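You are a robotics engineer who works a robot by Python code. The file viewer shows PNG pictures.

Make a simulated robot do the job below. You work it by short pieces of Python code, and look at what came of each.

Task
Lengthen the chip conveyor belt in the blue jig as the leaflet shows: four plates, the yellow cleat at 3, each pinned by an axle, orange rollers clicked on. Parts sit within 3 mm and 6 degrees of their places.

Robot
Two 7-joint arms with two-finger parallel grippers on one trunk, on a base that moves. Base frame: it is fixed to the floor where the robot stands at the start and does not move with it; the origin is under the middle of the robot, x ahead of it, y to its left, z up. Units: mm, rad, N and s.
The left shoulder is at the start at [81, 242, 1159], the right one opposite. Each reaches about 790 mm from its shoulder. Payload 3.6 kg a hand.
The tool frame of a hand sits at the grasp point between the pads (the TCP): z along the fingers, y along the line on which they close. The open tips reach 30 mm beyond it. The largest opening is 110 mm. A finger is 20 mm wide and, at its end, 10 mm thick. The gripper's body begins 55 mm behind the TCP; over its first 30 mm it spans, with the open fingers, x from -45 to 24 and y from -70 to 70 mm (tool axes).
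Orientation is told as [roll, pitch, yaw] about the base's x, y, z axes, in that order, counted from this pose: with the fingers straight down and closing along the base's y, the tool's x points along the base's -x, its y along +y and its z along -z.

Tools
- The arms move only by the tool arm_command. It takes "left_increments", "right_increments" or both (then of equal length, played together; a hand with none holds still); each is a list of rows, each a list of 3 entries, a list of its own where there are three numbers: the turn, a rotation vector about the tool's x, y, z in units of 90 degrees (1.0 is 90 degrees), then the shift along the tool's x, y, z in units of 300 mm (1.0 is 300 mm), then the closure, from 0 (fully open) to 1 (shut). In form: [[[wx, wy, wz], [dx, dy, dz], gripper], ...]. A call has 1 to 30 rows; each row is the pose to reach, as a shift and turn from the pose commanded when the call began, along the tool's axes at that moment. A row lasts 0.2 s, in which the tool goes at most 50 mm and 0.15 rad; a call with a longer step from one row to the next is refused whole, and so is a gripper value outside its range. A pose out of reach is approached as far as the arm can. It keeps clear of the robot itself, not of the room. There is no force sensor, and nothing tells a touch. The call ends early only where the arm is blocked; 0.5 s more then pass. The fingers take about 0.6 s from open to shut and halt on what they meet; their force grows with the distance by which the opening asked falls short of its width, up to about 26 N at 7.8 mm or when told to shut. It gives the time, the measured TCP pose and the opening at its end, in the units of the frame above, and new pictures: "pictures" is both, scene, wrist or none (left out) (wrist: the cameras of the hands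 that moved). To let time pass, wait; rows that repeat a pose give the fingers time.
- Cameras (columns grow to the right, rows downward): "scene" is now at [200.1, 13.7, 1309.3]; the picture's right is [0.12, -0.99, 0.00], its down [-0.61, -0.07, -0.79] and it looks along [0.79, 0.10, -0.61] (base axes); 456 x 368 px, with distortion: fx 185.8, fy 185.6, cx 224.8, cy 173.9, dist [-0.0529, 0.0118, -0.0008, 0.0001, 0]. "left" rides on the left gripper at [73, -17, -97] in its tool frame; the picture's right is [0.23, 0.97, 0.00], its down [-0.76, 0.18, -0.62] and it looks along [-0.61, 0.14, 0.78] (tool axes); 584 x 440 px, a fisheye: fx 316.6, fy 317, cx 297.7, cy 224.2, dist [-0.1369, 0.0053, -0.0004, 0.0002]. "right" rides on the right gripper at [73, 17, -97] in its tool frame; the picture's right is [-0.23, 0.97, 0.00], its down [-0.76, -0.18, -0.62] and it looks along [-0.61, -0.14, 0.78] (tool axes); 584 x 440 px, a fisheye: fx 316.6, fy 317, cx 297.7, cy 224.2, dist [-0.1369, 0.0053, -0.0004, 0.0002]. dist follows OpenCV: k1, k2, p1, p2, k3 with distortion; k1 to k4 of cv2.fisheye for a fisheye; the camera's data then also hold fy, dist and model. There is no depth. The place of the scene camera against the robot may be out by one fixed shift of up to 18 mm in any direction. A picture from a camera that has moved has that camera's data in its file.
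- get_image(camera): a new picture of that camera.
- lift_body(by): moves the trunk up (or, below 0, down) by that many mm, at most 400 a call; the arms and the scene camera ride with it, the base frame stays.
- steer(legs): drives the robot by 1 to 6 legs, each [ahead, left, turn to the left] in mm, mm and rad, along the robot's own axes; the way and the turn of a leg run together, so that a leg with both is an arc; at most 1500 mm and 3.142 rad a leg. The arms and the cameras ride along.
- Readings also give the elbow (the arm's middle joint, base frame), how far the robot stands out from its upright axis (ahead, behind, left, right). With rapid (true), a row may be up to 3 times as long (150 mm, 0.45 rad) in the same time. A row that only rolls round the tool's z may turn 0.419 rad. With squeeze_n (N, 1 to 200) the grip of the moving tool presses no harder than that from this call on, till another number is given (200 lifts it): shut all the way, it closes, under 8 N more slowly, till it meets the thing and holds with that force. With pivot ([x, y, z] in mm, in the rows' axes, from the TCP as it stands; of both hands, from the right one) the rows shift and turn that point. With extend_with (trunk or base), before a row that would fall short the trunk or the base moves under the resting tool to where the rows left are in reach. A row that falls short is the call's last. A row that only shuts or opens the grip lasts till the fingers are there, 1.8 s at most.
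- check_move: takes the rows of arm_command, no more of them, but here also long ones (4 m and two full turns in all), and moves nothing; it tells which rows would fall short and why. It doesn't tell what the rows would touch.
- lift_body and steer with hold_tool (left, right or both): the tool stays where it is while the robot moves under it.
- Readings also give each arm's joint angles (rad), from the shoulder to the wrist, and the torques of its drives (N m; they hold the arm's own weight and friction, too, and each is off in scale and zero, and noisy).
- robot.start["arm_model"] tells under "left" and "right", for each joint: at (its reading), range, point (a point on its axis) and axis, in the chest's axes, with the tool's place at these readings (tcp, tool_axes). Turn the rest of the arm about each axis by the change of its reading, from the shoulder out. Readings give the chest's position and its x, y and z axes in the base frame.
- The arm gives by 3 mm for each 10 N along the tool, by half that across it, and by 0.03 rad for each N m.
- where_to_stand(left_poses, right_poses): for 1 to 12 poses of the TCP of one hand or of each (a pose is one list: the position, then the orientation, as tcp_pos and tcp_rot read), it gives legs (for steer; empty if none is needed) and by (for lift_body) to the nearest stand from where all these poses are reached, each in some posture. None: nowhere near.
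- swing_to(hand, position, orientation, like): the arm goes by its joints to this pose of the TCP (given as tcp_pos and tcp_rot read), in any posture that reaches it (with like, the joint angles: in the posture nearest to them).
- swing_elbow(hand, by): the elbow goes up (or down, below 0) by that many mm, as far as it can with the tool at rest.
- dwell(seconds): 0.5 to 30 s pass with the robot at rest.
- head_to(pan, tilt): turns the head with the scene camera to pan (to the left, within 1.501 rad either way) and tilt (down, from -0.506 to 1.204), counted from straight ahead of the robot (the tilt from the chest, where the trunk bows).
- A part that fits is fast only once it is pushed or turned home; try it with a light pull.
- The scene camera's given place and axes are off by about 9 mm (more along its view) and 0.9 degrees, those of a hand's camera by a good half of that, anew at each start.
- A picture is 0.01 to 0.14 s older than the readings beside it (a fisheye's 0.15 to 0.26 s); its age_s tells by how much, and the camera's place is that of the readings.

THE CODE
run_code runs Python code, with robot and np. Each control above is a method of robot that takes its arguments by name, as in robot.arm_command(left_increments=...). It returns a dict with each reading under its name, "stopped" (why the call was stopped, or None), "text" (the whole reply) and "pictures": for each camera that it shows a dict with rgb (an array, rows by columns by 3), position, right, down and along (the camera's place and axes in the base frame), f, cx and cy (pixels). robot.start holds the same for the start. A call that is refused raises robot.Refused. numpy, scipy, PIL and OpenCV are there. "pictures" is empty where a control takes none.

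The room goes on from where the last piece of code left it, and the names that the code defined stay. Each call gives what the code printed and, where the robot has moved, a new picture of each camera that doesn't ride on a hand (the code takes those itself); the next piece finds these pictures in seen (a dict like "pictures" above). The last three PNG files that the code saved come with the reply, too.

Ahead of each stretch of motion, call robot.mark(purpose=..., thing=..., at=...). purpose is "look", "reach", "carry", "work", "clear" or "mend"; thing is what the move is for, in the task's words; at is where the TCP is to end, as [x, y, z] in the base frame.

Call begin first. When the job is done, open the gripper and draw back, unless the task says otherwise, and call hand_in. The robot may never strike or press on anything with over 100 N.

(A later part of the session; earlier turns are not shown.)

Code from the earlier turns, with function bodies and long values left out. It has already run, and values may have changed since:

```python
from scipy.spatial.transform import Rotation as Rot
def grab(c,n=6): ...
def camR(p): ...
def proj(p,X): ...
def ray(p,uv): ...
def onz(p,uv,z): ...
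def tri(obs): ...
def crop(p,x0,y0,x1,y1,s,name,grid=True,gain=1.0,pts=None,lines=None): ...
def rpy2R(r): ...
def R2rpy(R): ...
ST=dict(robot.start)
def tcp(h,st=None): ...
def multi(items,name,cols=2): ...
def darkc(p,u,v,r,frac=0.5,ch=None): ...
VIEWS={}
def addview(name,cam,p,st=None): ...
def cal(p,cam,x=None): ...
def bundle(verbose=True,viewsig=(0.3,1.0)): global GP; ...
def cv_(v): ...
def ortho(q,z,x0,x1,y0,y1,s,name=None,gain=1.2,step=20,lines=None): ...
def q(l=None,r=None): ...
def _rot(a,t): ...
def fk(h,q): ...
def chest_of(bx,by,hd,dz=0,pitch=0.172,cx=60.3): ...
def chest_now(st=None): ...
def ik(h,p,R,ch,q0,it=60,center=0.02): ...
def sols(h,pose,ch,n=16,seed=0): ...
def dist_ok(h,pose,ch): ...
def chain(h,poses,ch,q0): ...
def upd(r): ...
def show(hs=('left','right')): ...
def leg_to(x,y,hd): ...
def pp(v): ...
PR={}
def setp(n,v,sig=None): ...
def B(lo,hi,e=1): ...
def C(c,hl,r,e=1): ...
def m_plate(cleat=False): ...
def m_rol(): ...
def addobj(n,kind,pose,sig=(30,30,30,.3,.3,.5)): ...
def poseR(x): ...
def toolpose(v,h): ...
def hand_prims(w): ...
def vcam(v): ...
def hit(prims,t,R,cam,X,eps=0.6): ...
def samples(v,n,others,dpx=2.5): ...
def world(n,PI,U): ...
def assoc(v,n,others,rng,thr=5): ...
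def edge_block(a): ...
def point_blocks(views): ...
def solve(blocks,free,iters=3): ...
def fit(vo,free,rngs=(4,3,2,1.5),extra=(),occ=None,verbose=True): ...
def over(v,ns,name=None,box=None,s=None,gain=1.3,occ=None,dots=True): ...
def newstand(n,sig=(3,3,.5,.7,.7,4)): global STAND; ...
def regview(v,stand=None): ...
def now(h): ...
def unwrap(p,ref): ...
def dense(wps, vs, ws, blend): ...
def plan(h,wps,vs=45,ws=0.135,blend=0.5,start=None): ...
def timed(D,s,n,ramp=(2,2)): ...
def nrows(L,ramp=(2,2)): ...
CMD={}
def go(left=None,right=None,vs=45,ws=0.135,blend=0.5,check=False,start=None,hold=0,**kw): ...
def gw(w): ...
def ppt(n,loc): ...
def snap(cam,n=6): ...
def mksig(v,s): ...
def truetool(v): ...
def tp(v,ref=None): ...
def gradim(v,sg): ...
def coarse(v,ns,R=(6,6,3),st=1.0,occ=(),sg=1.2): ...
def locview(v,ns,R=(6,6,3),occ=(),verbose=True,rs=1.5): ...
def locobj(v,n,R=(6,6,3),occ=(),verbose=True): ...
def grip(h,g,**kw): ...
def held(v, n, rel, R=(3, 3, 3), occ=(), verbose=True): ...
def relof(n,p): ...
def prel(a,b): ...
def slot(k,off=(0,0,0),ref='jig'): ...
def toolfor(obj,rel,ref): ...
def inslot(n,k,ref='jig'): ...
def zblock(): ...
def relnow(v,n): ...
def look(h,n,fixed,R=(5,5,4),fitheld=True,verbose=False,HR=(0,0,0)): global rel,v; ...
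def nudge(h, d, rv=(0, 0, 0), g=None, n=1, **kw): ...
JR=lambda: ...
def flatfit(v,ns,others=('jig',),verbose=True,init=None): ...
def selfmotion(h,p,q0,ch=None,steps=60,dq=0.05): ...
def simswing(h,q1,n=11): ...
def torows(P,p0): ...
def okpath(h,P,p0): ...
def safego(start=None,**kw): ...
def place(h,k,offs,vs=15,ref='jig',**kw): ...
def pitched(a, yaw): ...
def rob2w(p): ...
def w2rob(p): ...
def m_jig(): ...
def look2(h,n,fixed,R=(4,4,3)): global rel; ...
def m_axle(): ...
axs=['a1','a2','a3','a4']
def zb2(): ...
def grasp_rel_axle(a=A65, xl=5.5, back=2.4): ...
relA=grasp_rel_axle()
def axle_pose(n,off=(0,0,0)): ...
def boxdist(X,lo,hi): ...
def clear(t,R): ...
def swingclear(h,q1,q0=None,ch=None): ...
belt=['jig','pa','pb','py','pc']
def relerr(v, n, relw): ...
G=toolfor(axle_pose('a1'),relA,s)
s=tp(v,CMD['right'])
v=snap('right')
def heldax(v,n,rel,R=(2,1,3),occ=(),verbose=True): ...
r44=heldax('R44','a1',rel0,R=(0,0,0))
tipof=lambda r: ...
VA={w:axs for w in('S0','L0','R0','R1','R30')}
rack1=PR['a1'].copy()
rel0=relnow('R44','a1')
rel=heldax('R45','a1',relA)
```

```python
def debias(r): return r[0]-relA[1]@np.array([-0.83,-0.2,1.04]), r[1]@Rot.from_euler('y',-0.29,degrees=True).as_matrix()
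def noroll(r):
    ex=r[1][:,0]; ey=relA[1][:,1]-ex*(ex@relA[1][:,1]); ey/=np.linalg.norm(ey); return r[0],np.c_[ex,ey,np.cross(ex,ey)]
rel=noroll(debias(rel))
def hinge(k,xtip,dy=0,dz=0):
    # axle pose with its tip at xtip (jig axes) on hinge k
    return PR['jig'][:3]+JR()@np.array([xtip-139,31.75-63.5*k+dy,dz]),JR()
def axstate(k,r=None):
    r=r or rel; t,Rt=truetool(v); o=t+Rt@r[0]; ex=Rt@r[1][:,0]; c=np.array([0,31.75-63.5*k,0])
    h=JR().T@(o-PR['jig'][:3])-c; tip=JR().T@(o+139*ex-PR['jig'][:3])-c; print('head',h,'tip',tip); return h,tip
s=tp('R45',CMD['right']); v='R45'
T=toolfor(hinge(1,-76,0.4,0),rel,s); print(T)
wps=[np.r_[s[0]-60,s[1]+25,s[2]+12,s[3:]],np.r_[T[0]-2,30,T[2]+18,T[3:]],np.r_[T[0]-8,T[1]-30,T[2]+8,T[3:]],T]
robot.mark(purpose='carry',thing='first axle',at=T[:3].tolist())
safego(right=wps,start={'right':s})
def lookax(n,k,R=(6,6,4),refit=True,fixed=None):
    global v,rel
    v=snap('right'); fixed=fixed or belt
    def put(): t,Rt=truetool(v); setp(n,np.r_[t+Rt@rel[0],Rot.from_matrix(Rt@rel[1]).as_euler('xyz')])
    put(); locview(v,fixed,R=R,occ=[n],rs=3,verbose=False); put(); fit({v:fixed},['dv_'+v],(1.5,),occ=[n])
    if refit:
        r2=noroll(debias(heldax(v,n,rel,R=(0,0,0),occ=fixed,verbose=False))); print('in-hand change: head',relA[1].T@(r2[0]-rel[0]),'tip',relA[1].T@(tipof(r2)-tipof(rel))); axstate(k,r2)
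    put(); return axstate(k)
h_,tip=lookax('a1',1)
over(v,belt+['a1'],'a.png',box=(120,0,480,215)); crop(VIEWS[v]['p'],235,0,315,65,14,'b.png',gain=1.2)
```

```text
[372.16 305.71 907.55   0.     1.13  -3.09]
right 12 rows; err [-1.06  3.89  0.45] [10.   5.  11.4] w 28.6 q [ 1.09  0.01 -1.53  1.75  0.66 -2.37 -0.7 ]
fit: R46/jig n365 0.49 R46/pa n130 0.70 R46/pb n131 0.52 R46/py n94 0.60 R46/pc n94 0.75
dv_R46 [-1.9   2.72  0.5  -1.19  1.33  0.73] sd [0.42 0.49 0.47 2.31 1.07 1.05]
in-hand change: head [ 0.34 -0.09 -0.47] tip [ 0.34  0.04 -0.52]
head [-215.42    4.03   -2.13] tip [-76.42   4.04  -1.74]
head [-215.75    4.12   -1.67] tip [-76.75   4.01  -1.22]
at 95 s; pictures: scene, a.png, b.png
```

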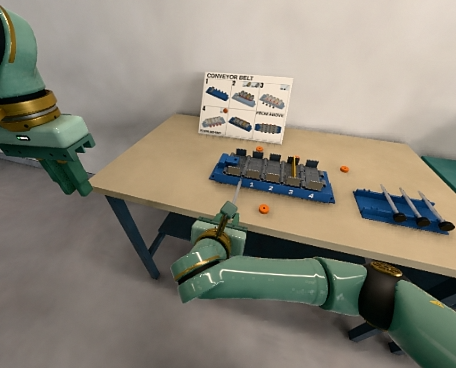

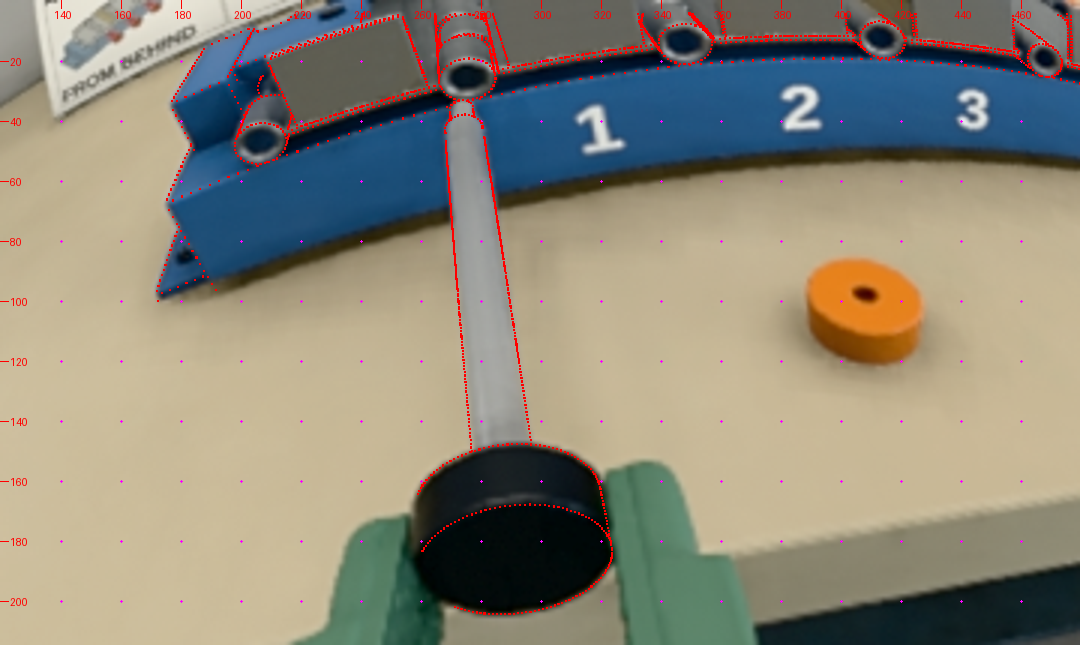

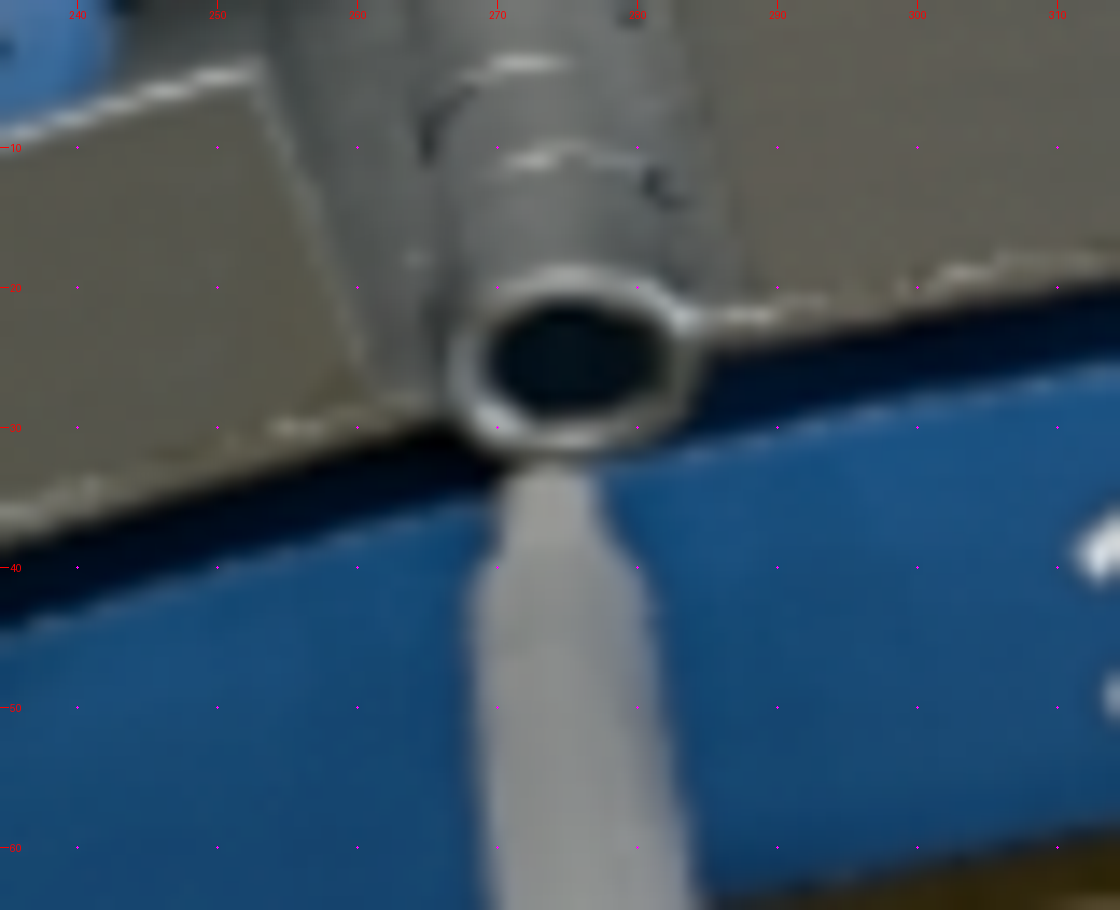

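```python
def axmove(k,xs,dy=0,dz=0,vs=10,**kw):
    s=tp(v,CMD['right']); W=[toolfor(hinge(k,x,dy,dz),rel,s) for x in xs]; return safego(right=W,start={'right':s},vs=vs,**kw)
axmove(1,[-62.5],0.6,0.1,vs=8)
h_,tip=lookax('a1',1,R=(3,3,3))
over(v,belt+['a1'],'a.png',box=(160,0,400,110)); crop(VIEWS[v]['p'],235,0,315,65,14,'b.png',gain=1.2)
```

```text
right 4 rows; err [1.08 0.12 1.35] [-10.   -1.   -7.6] w 28.6 q [ 1.12  0.04 -1.53  1.74  0.66 -2.31 -0.72]
fit: R47/jig n397 0.43 R47/pa n166 0.71 R47/pb n133 0.52 R47/py n104 0.53 R47/pc n106 0.58
dv_R47 [-0.25  0.76 -0.94 -1.58  0.29 -0.66] sd [0.38 0.41 0.39 1.98 1.03 0.95]
in-hand change: head [ 0.3  -0.05 -0.38] tip [ 0.3   0.05 -0.36]
head [-201.07   -1.32    0.15] tip [-62.07  -0.93  -0.13]
head [-201.37   -1.27    0.53] tip [-62.37  -0.98   0.22]
at 96 s; pictures: scene, a.png, b.png
```

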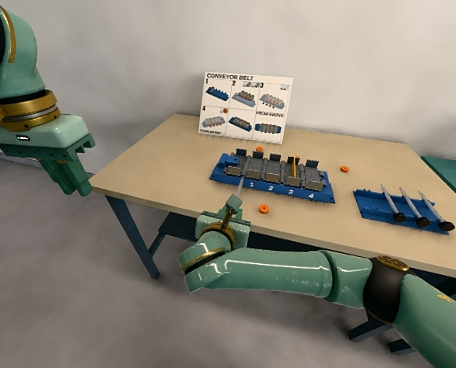

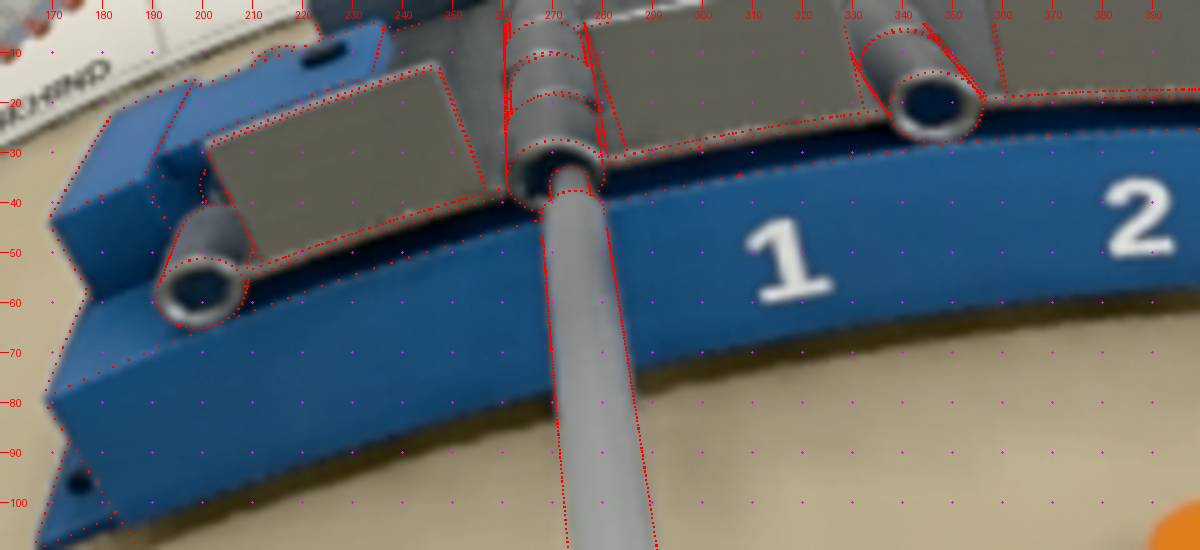

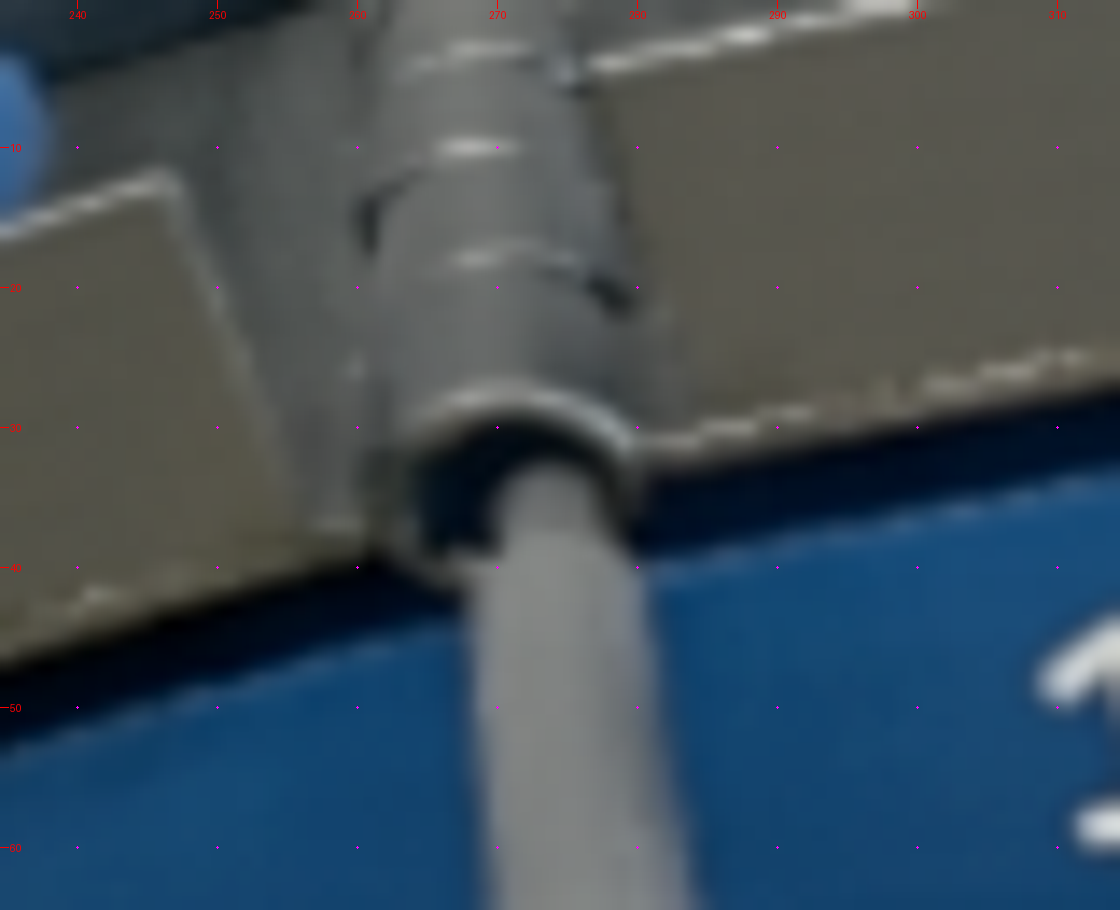

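```python
robot.mark(purpose='work',thing='first axle',at=toolfor(hinge(1,80),rel,CMD['right'])[:3].tolist())
axmove(1,[-60,-39],0.6,0.1,vs=7,blend=.25)
h_,tip=lookax('a1',1,R=(3,3,3))
over(v,belt+['a1'],'a.png',box=(160,0,400,215)); crop(VIEWS[v]['p'],235,0,315,80,14,'b.png',gain=1.2)
```

```text
right 5 rows; err [ 1.02  0.48 -0.05] [8.  9.  8.4] w 28.6 q [ 1.2   0.04 -1.57  1.67  0.67 -2.21 -0.73]
fit: R48/jig n456 0.42 R48/pa n269 0.70 R48/pb n207 0.46 R48/py n184 0.56 R48/pc n133 0.43
dv_R48 [ 1.36  1.47 -0.21 -1.98 -1.04  0.19] sd [0.29 0.3  0.28 1.49 0.84 0.74]
in-hand change: head [ 1.08  0.29 -1.57] tip [ 1.05  0.64 -4.2 ]
head [-177.62    1.01   -1.01] tip [-38.63   1.57  -2.94]
head [-178.7     0.73    0.56] tip [-39.71   0.94   1.26]
at 98 s; pictures: scene, a.png, b.png
```

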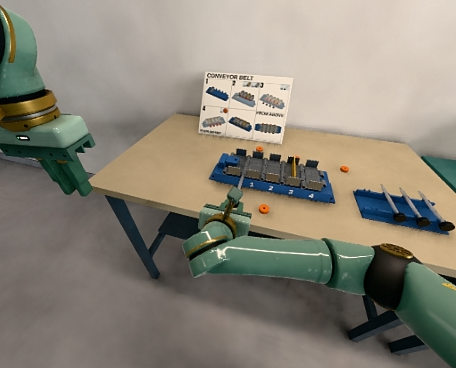

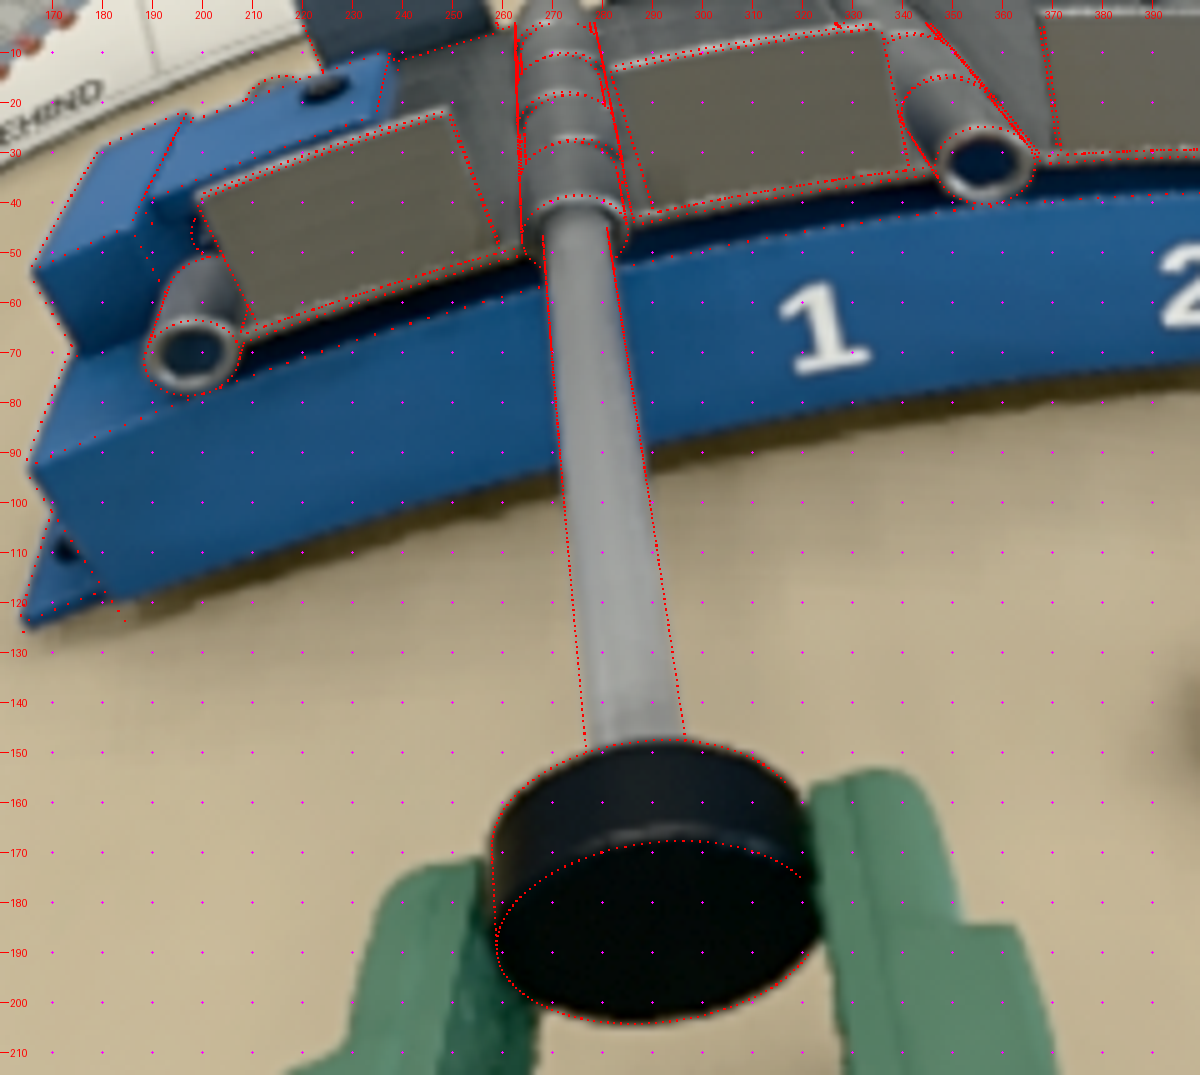

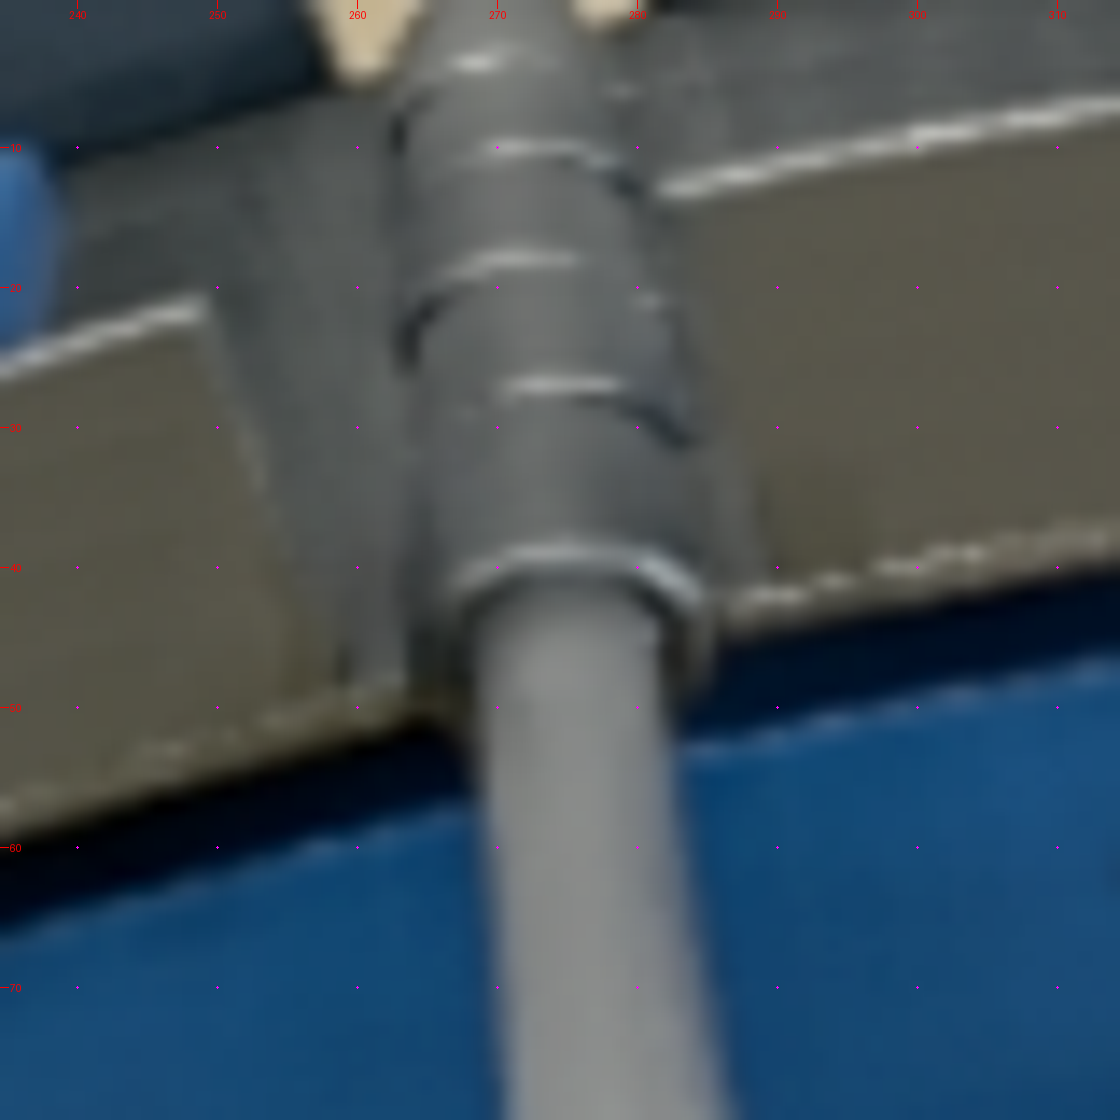

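```python
def headpx():
    return darkc(VIEWS[v]['p'],290,180,42,frac=0.6)
axmove(1,[-12],0.3,0.0,vs=10)
h_,tip=lookax('a1',1,R=(3,3,3),refit=False)
if tip[0]>-15:
    axmove(1,[14],0.3,0.0,vs=12)
    h_,tip=lookax('a1',1,R=(3,3,3),refit=False)
over(v,belt+['a1'],'a.png',box=(160,0,400,215))
```

```text
right 5 rows; err [ 1.64  0.83 -1.25] [-15.    7.  -10.6] w 28.6 q [ 1.25  0.05 -1.59  1.6   0.65 -2.08 -0.78]
fit: R49/jig n506 0.40 R49/pa n363 0.68 R49/pb n319 0.48 R49/py n226 0.43 R49/pc n119 0.37
dv_R49 [ 0.39  2.43  0.75 -0.13 -1.26 -0.17] sd [0.23 0.2  0.19 1.08 0.73 0.58]
head [-150.39    0.33   -0.54] tip [-11.39   0.58   0.33]
right 4 rows; err [1.09 0.85 0.45] [13.   0.   8.4] w 28.6 q [ 1.29  0.04 -1.59  1.52  0.65 -1.98 -0.83]
fit: R50/jig n563 0.40 R50/pa n459 0.63 R50/pb n412 0.45 R50/py n283 0.56 R50/pc n119 0.44
dv_R50 [-0.32  0.73 -0.08 -0.92 -0.37  0.24] sd [0.18 0.15 0.15 0.86 0.65 0.47]
head [-125.2     0.93   -0.28] tip [13.79  0.45 -0.58]
at 100 s; pictures: scene, a.png
```

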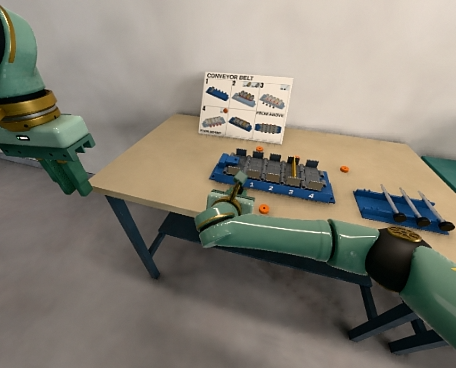

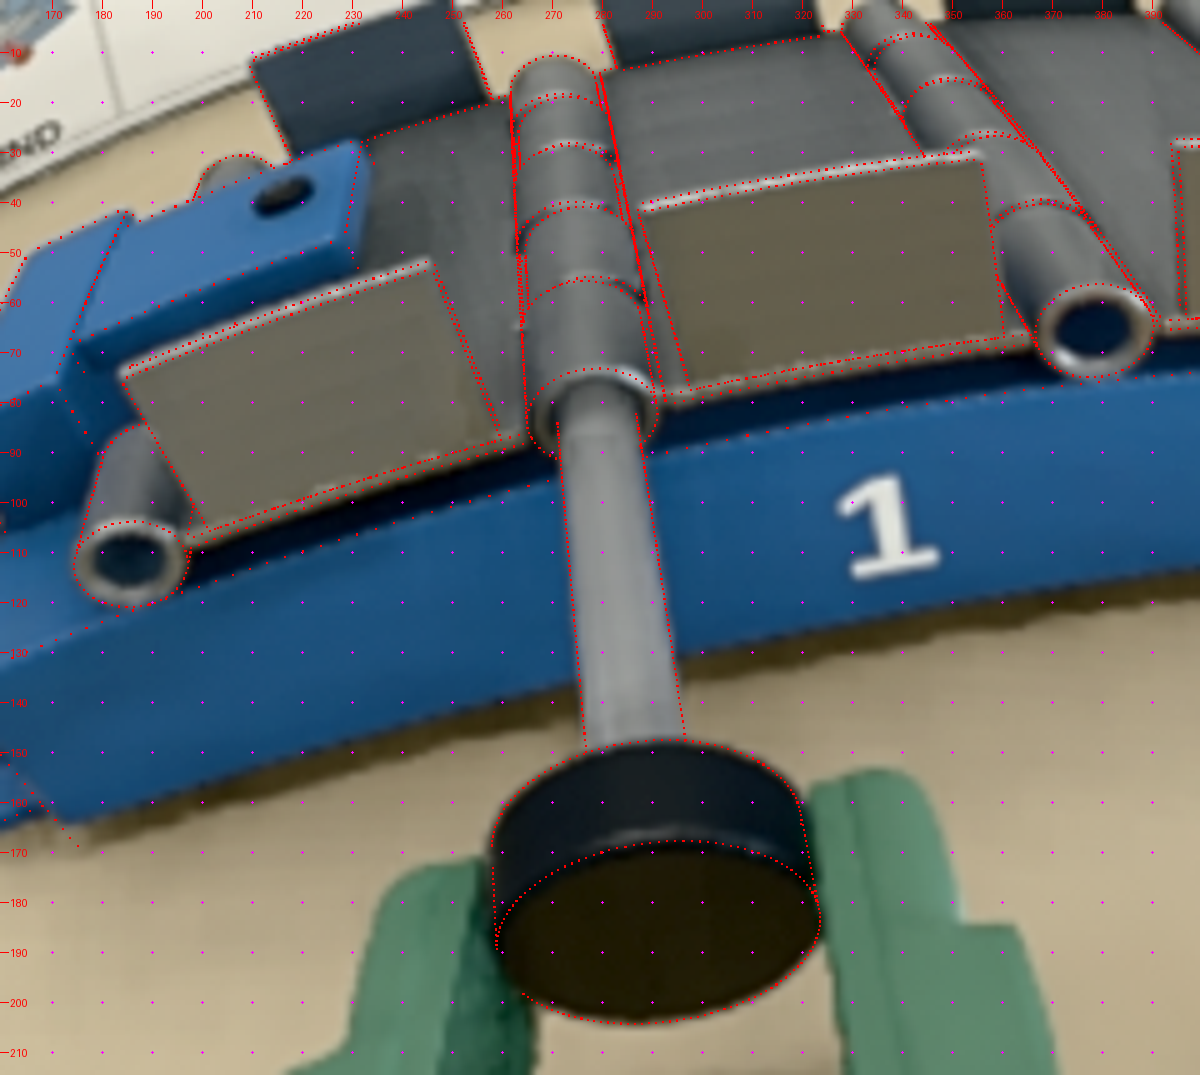

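```python
axmove(1,[72],0.3,0.0,vs=14)
h_,tip=lookax('a1',1,R=(3,3,3),refit=False); print(ST['right_joint torques'])
over(v,belt+['a1'],'a.png',box=(160,0,400,215))
```

```text
right 6 rows; err [ 1.58 -0.57  1.35] [-8.  -6.  -4.6] w 28.6 q [ 1.38  0.03 -1.62  1.32  0.61 -1.7  -0.96]
fit: R51/jig n739 0.58 R51/pa n611 0.73 R51/pb n580 0.44 R51/py n449 0.61 R51/pc n47 0.50
dv_R51 [-0.02  4.45 -0.13  1.83  0.43 -1.4 ] sd [0.12 0.07 0.07 0.49 0.55 0.29]
head [-68.31   0.02  -0.24] tip [70.69  0.5  -1.22]
[16.66, -0.64, 6.61, 1.11, -1.03, -0.97, -0.17]
at 102 s; pictures: scene, a.png
```

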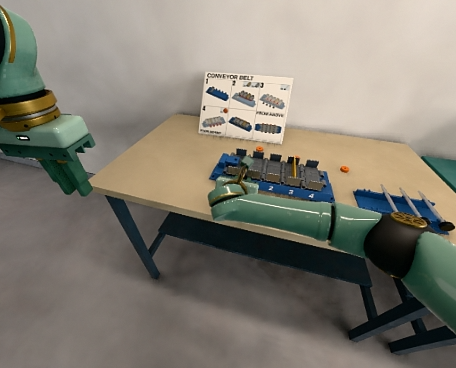

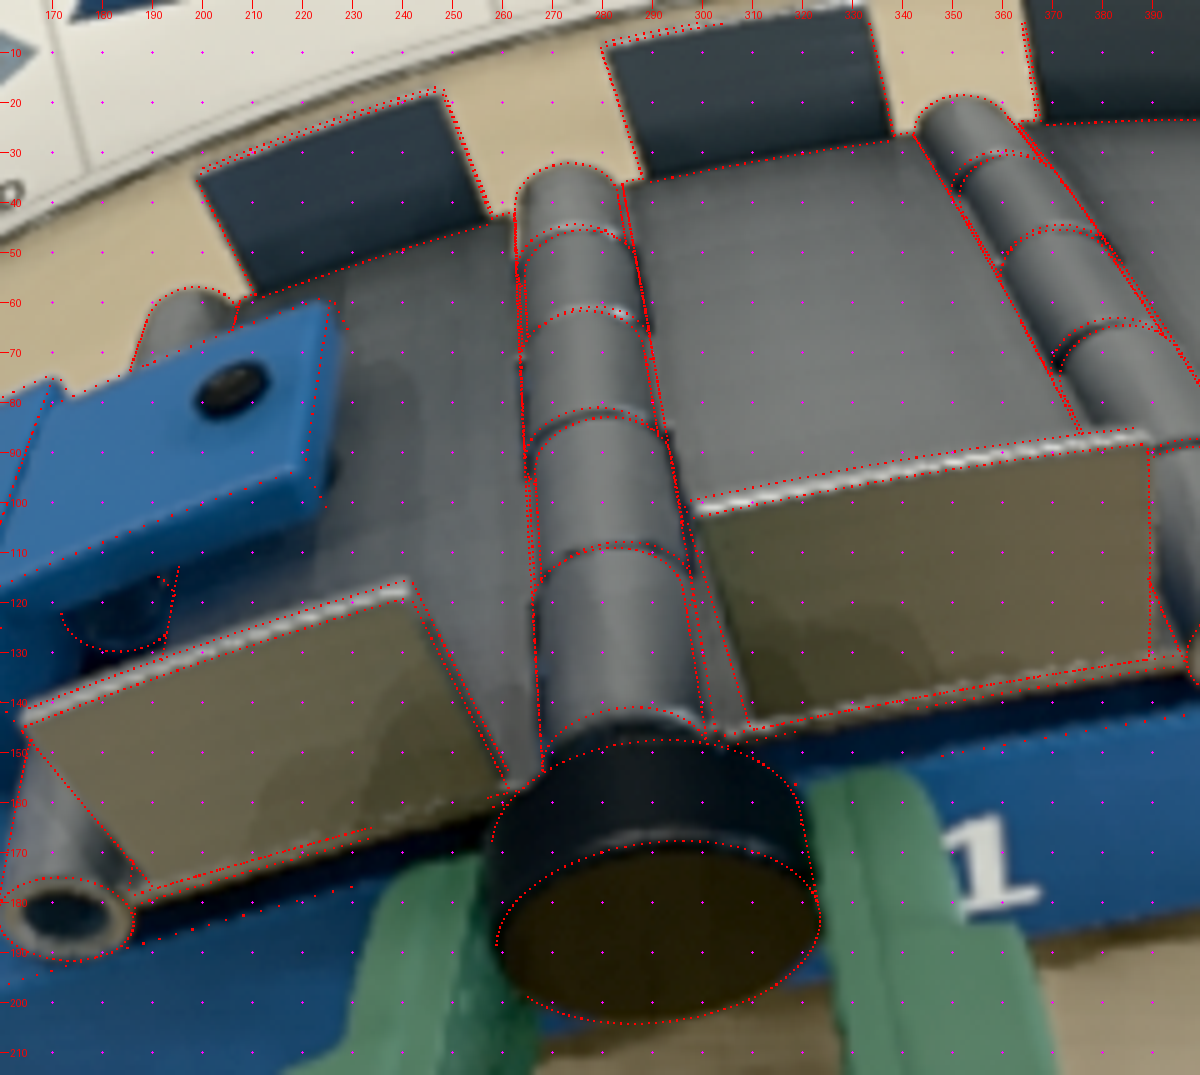

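```python
axmove(1,[79+4],0.2,0.0,vs=6)
h_,tip=lookax('a1',1,R=(4,3,3),refit=False); print(ST['right_joint torques'])
over(v,belt+['a1'],'a.png',box=(160,0,400,215))
```

```text
right 4 rows; err [-5.81 -0.3   1.75] [ 8.  -4.  10.4] w 28.5 q [ 1.4   0.02 -1.65  1.29  0.62 -1.67 -0.96]
fit: R52/jig n734 0.55 R52/pa n555 0.62 R52/pb n604 0.48 R52/py n469 0.56 R52/pc n46 0.86
dv_R52 [ 0.17  1.46  0.41  1.83 -0.71 -1.9 ] sd [0.11 0.07 0.07 0.47 0.54 0.28]
head [-61.24  -0.18  -0.29] tip [77.76  0.27 -0.77]
[22.43, 1.84, 8.74, -2.11, -2.69, -0.79, -0.01]
at 103 s; pictures: scene, a.png
```

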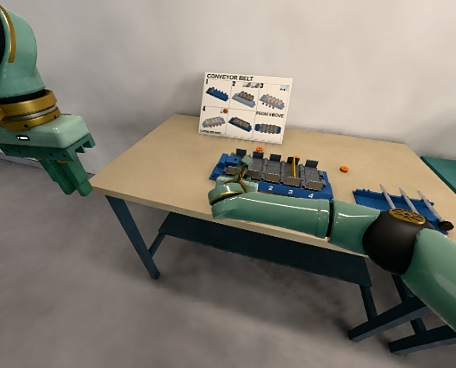

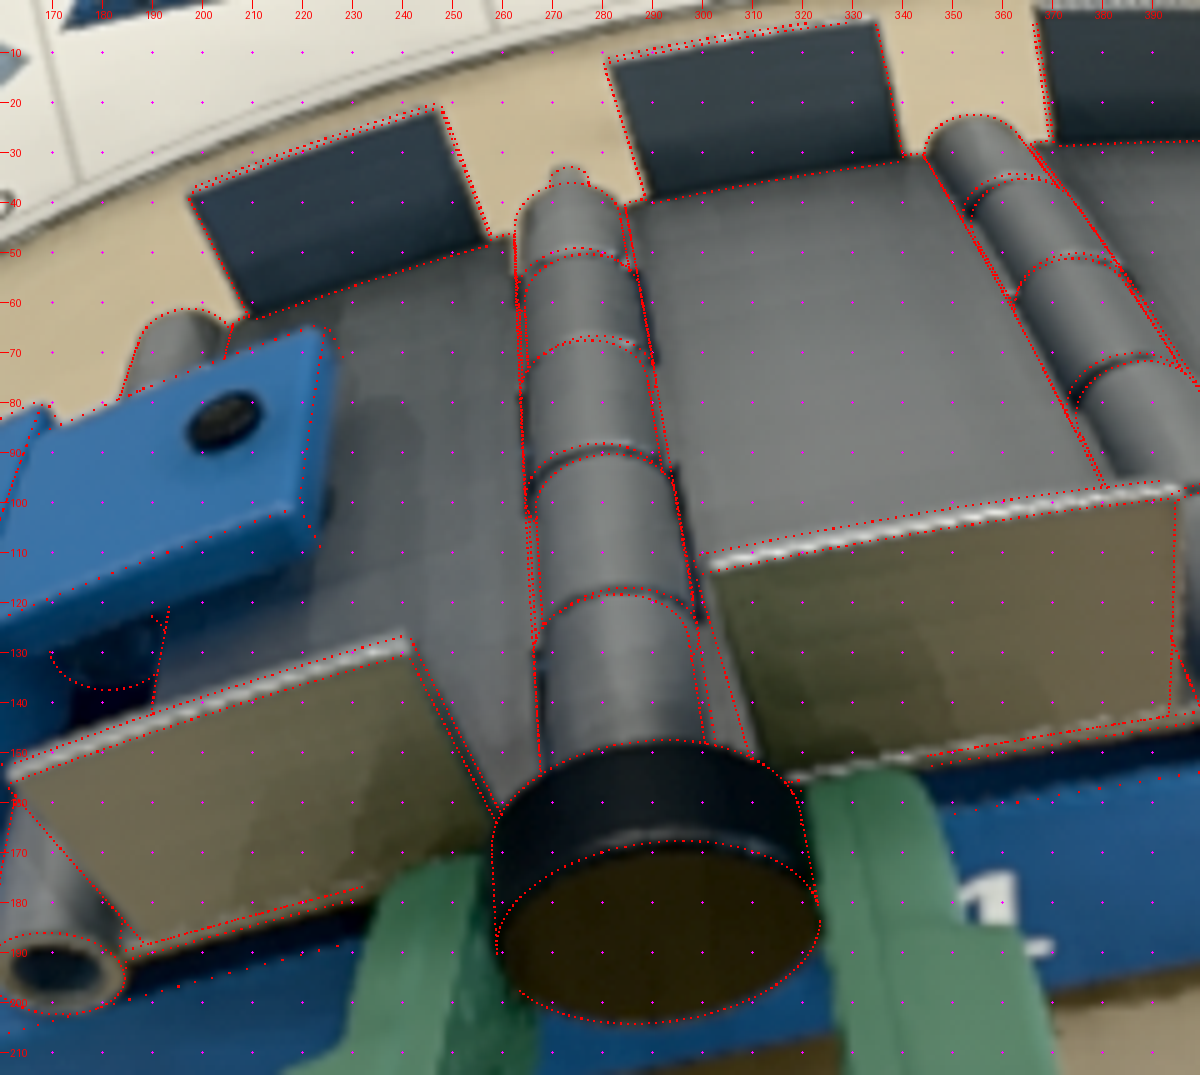

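```python
nudge('right',JR()@[-8.2,0,0],n=2)
h_,tip=lookax('a1',1,R=(4,3,3),refit=False); print(ST['right_joint torques'])
over(v,belt+['a1'],'a.png',box=(160,0,400,215))
```

```text
fit: R53/jig n753 0.70 R53/pa n665 0.62 R53/pb n616 0.47 R53/py n469 0.63 R53/pc n51 0.52
dv_R53 [-1.77  0.72  0.31  0.35  4.48 -0.59] sd [0.1  0.07 0.07 0.47 0.49 0.27]
head [-61.45   0.56  -0.22] tip [77.55  0.17 -0.49]
[17.5, -0.47, 7.0, 0.84, -1.22, -0.94, -0.09]
at 103 s; pictures: scene, a.png
```

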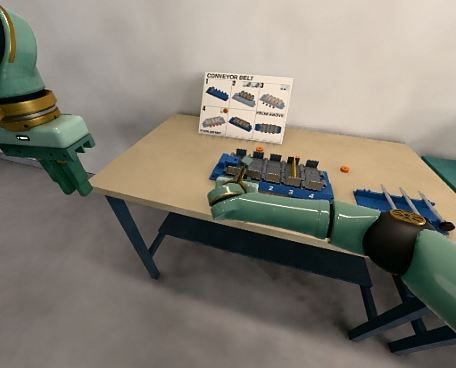

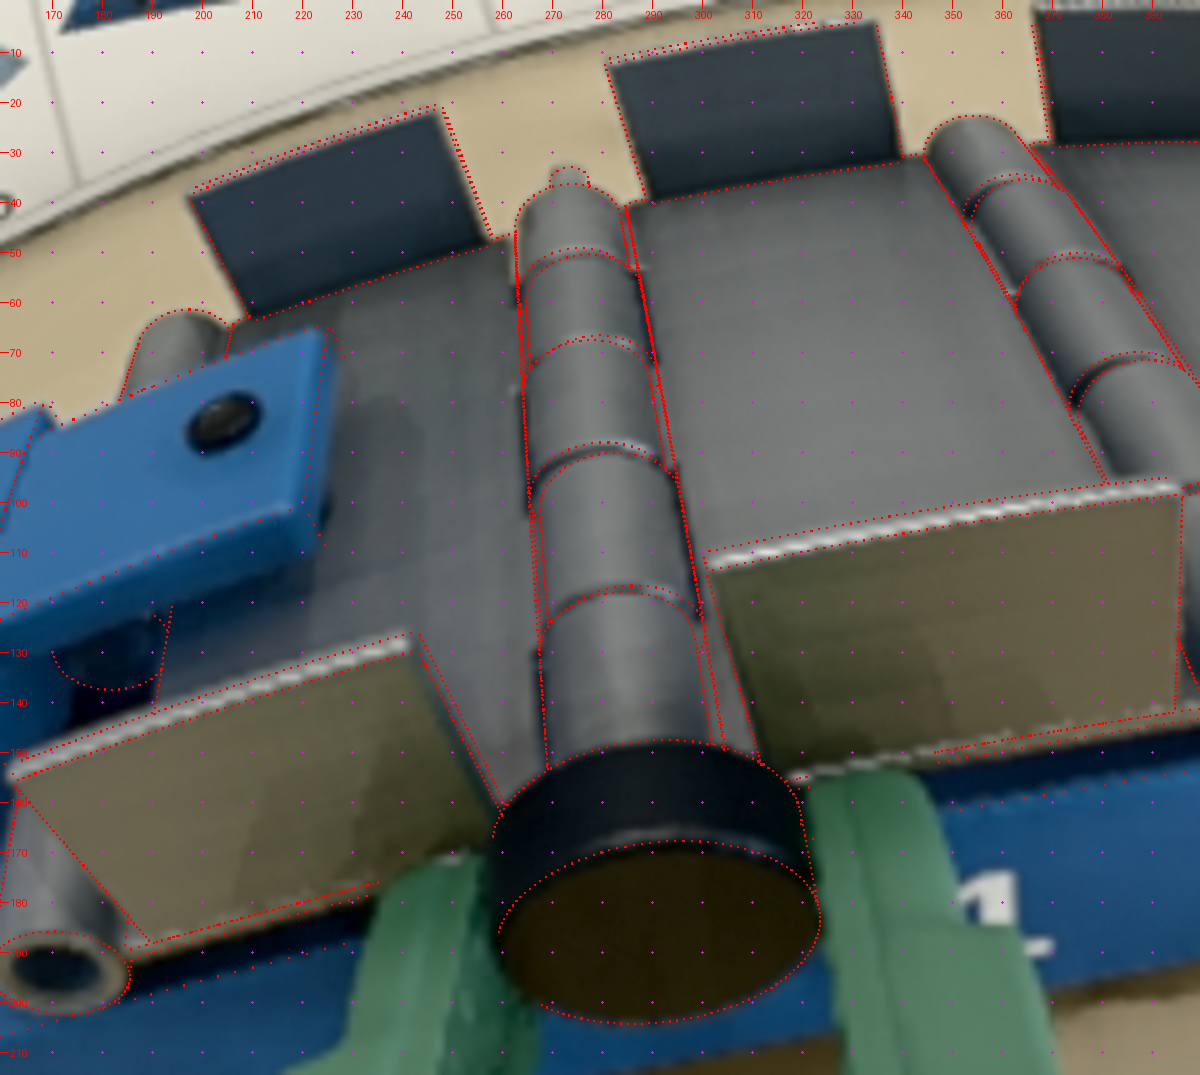

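```python
nudge('right',JR()@[-3.5,0,0],n=1)
h_,tip=lookax('a1',1,R=(4,3,3),refit=False); print(ST['right_joint torques'])
over(v,belt+['a1'],'a.png',box=(160,0,400,215))
```

```text
fit: R54/jig n742 0.59 R54/pa n595 0.75 R54/pb n588 0.52 R54/py n470 0.63 R54/pc n51 0.54
dv_R54 [-0.96  0.3   1.85  2.41  1.69 -2.53] sd [0.11 0.07 0.07 0.48 0.54 0.29]
head [-62.76   0.26  -0.4 ] tip [76.24 -0.33 -0.46]
[17.52, -1.88, 6.77, 1.39, -1.22, -0.68, -0.16]
at 104 s; pictures: scene, a.png
```

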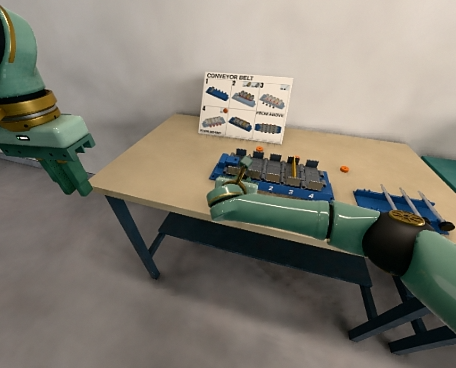

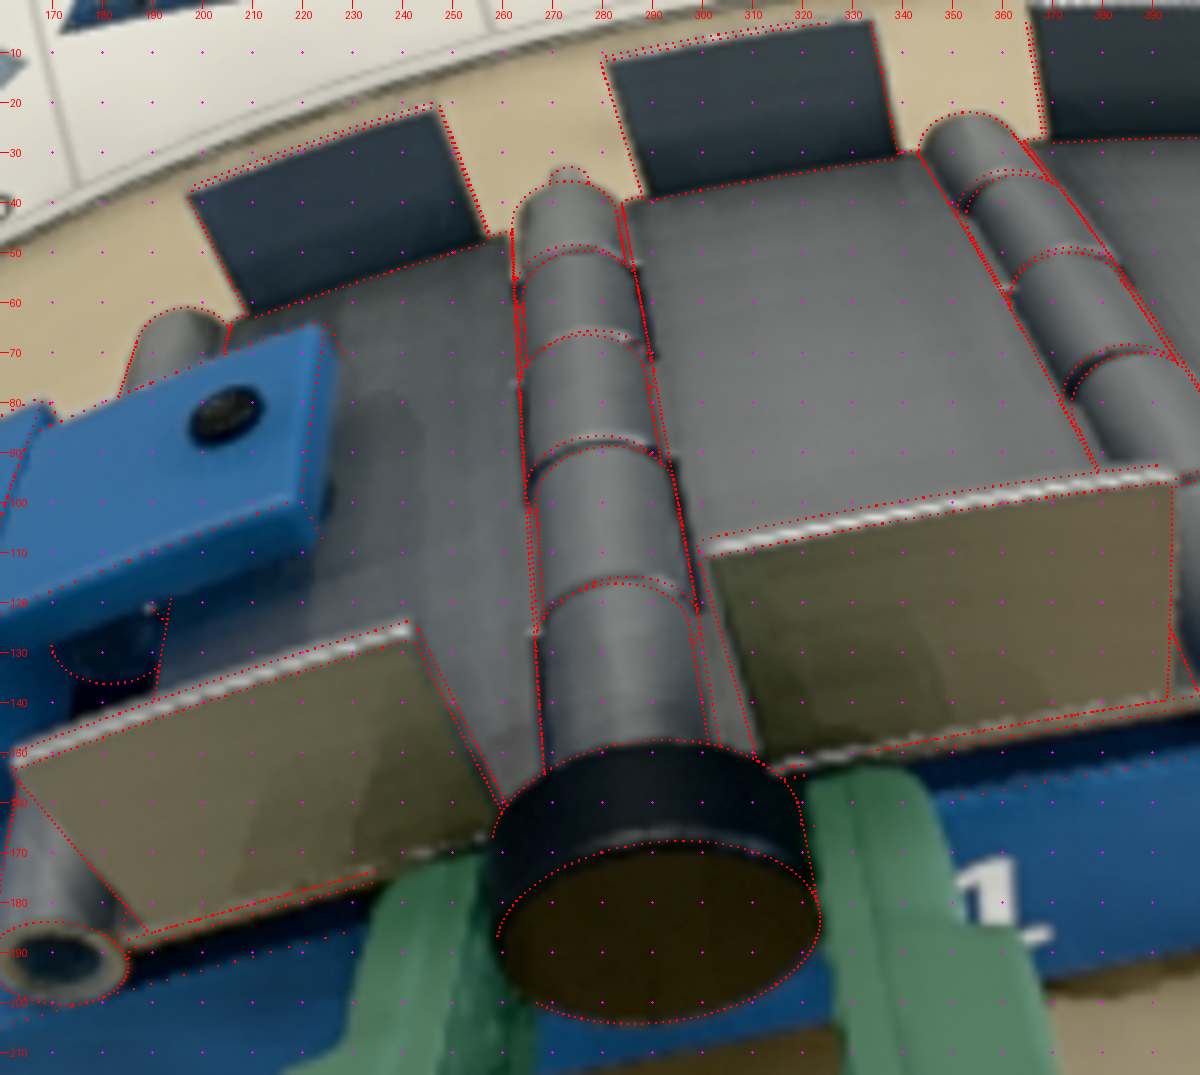

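```python
def force(h,tau,tau0,q=None,pt=30):
    c,Rc=chest_now(); q=ST[h+'_joint angles'] if q is None else q; t,R,ax,p=fk(h,q); t=t+pt*R[:,2]
    Jt=np.cross(ax,t-p)/1000; w=np.array([1,1,1.3,1.3,3,3,3.])
    F=np.linalg.lstsq(Jt*w[:,None],(np.array(tau)-tau0)*w,rcond=None)[0]; return JR().T@(Rc@F),(np.array(tau)-tau0-Jt@F)
tau0=np.array([16.66,-0.64,6.61,1.11,-1.03,-0.97,-0.17])
for tau in ([22.43,1.84,8.74,-2.11,-2.69,-0.79,-0.01],[17.5,-0.47,7.0,0.84,-1.22,-0.94,-0.09],ST['right_joint torques']): print(force('right',tau,tau0))
for w in ('R50','R51','R52','R53','R54'): print(w,JR().T@(toolpose(w,'right')[0]-PR['jig'][:3]),JR().T@(VIEWS[w]['right'][0]-PR['jig'][:3]),JR().T@(truetool(w)[0]-PR['jig'][:3]))
print(JR().T@(CMD['right'][:3]-PR['jig'][:3])); print(ST['text'])
```

```text
(array([18.7 ,  6.47,  0.07]), array([0.68, 0.14, 0.11, 0.07, 0.23, 0.04, 0.16]))
(array([2.02, 0.88, 0.25]), array([0.14, 0.05, 0.1 , 0.02, 0.06, 0.01, 0.08]))
(array([1.39, 2.57, 0.27]), array([ 0.25, -0.14, -0.17, -0.09,  0.05, -0.02,  0.01]))
R50 [-155.52  -31.36    7.47] [-154.95  -30.86    7.91] [-156.27  -30.86    7.25]
R51 [-95.5  -32.76   9.1 ] [-96.53 -32.3    8.81] [-99.33 -32.04   7.44]
R52 [-91.36 -32.4    8.18] [-92.89 -31.71   9.21] [-92.29 -32.2    7.28]
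R53 [-92.18 -32.6    7.63] [-92.99 -31.6    9.01] [-92.51 -31.24   7.31]
R54 [-94.74 -32.49   8.56] [-94.88 -31.5    8.51] [-93.83 -31.51   7.07]
[-98.78 -31.74   7.46]
time_s: 104.0
left_tcp_pos: [226.5, 539.5, 1091.1]
left_tcp_rot: [-0.002, 0.002, 0.213]
left_grip_width: 20.6
left_joint angles: [2.126, 1.178, -1.573, 2.129, 2.69, -2.239, 1.798]
left_joint torques: [9.45, -3.53, 5.93, -2.34, 0.03, 0.01, 0.16]
left_elbow: [7.2, 716.3, 1212.3]
right_tcp_pos: [523.1, 314.4, 908.6]
right_tcp_rot: [0.006, 1.132, -3.089]
right_grip_width: 28.6
right_joint angles: [1.391, 0.023, -1.642, 1.306, 0.618, -1.705, -0.942]
right_joint torques: [17.52, -1.88, 6.77, 1.39, -1.22, -0.68, -0.16]
right_elbow: [309.3, 22.8, 1048.6]
right joints allow a turn about the tool's z of: [3.84, -2.443]
trunk travel left (down, up): [-273.0, 490.0]
robot x, y, heading: [-102.4, 166.4, 0.2]
stands out: [675.0, 295.0, 584.0, 298.0]
chest position: [-38.4, 178.3, 1160.1]
chest axes: [[0.9646, 0.1983, -0.1736], [-0.2014, 0.9795, -0.0002], [0.17, 0.0352, 0.9848]]
head pan, tilt: [0.122, 0.658]
at 104 s; pictures: none, as the robot has not moved
```

```python
nudge('right',JR()@[-4,0,0],n=1)
h_,tip=lookax('a1',1,R=(5,3,3),refit=False); print(force('right',ST['right_joint torques'],tau0))
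over(v,belt+['a1'],'a.png',box=(160,0,400,215))
```

```text
fit: R55/jig n763 0.59 R55/pa n702 0.84 R55/pb n589 0.45 R55/py n463 0.61 R55/pc n54 0.59
dv_R55 [-0.73 -0.15  2.28  0.32  0.29 -1.54] sd [0.11 0.07 0.07 0.48 0.53 0.29]
head [-67.86   0.51  -0.37] tip [71.14 -0.25 -0.33]
(array([ 1.8 ,  2.87, -0.4 ]), array([ 0.42, -0.24, -0.25, -0.16,  0.09, -0.03,  0.02]))
at 105 s; pictures: scene, a.png
```

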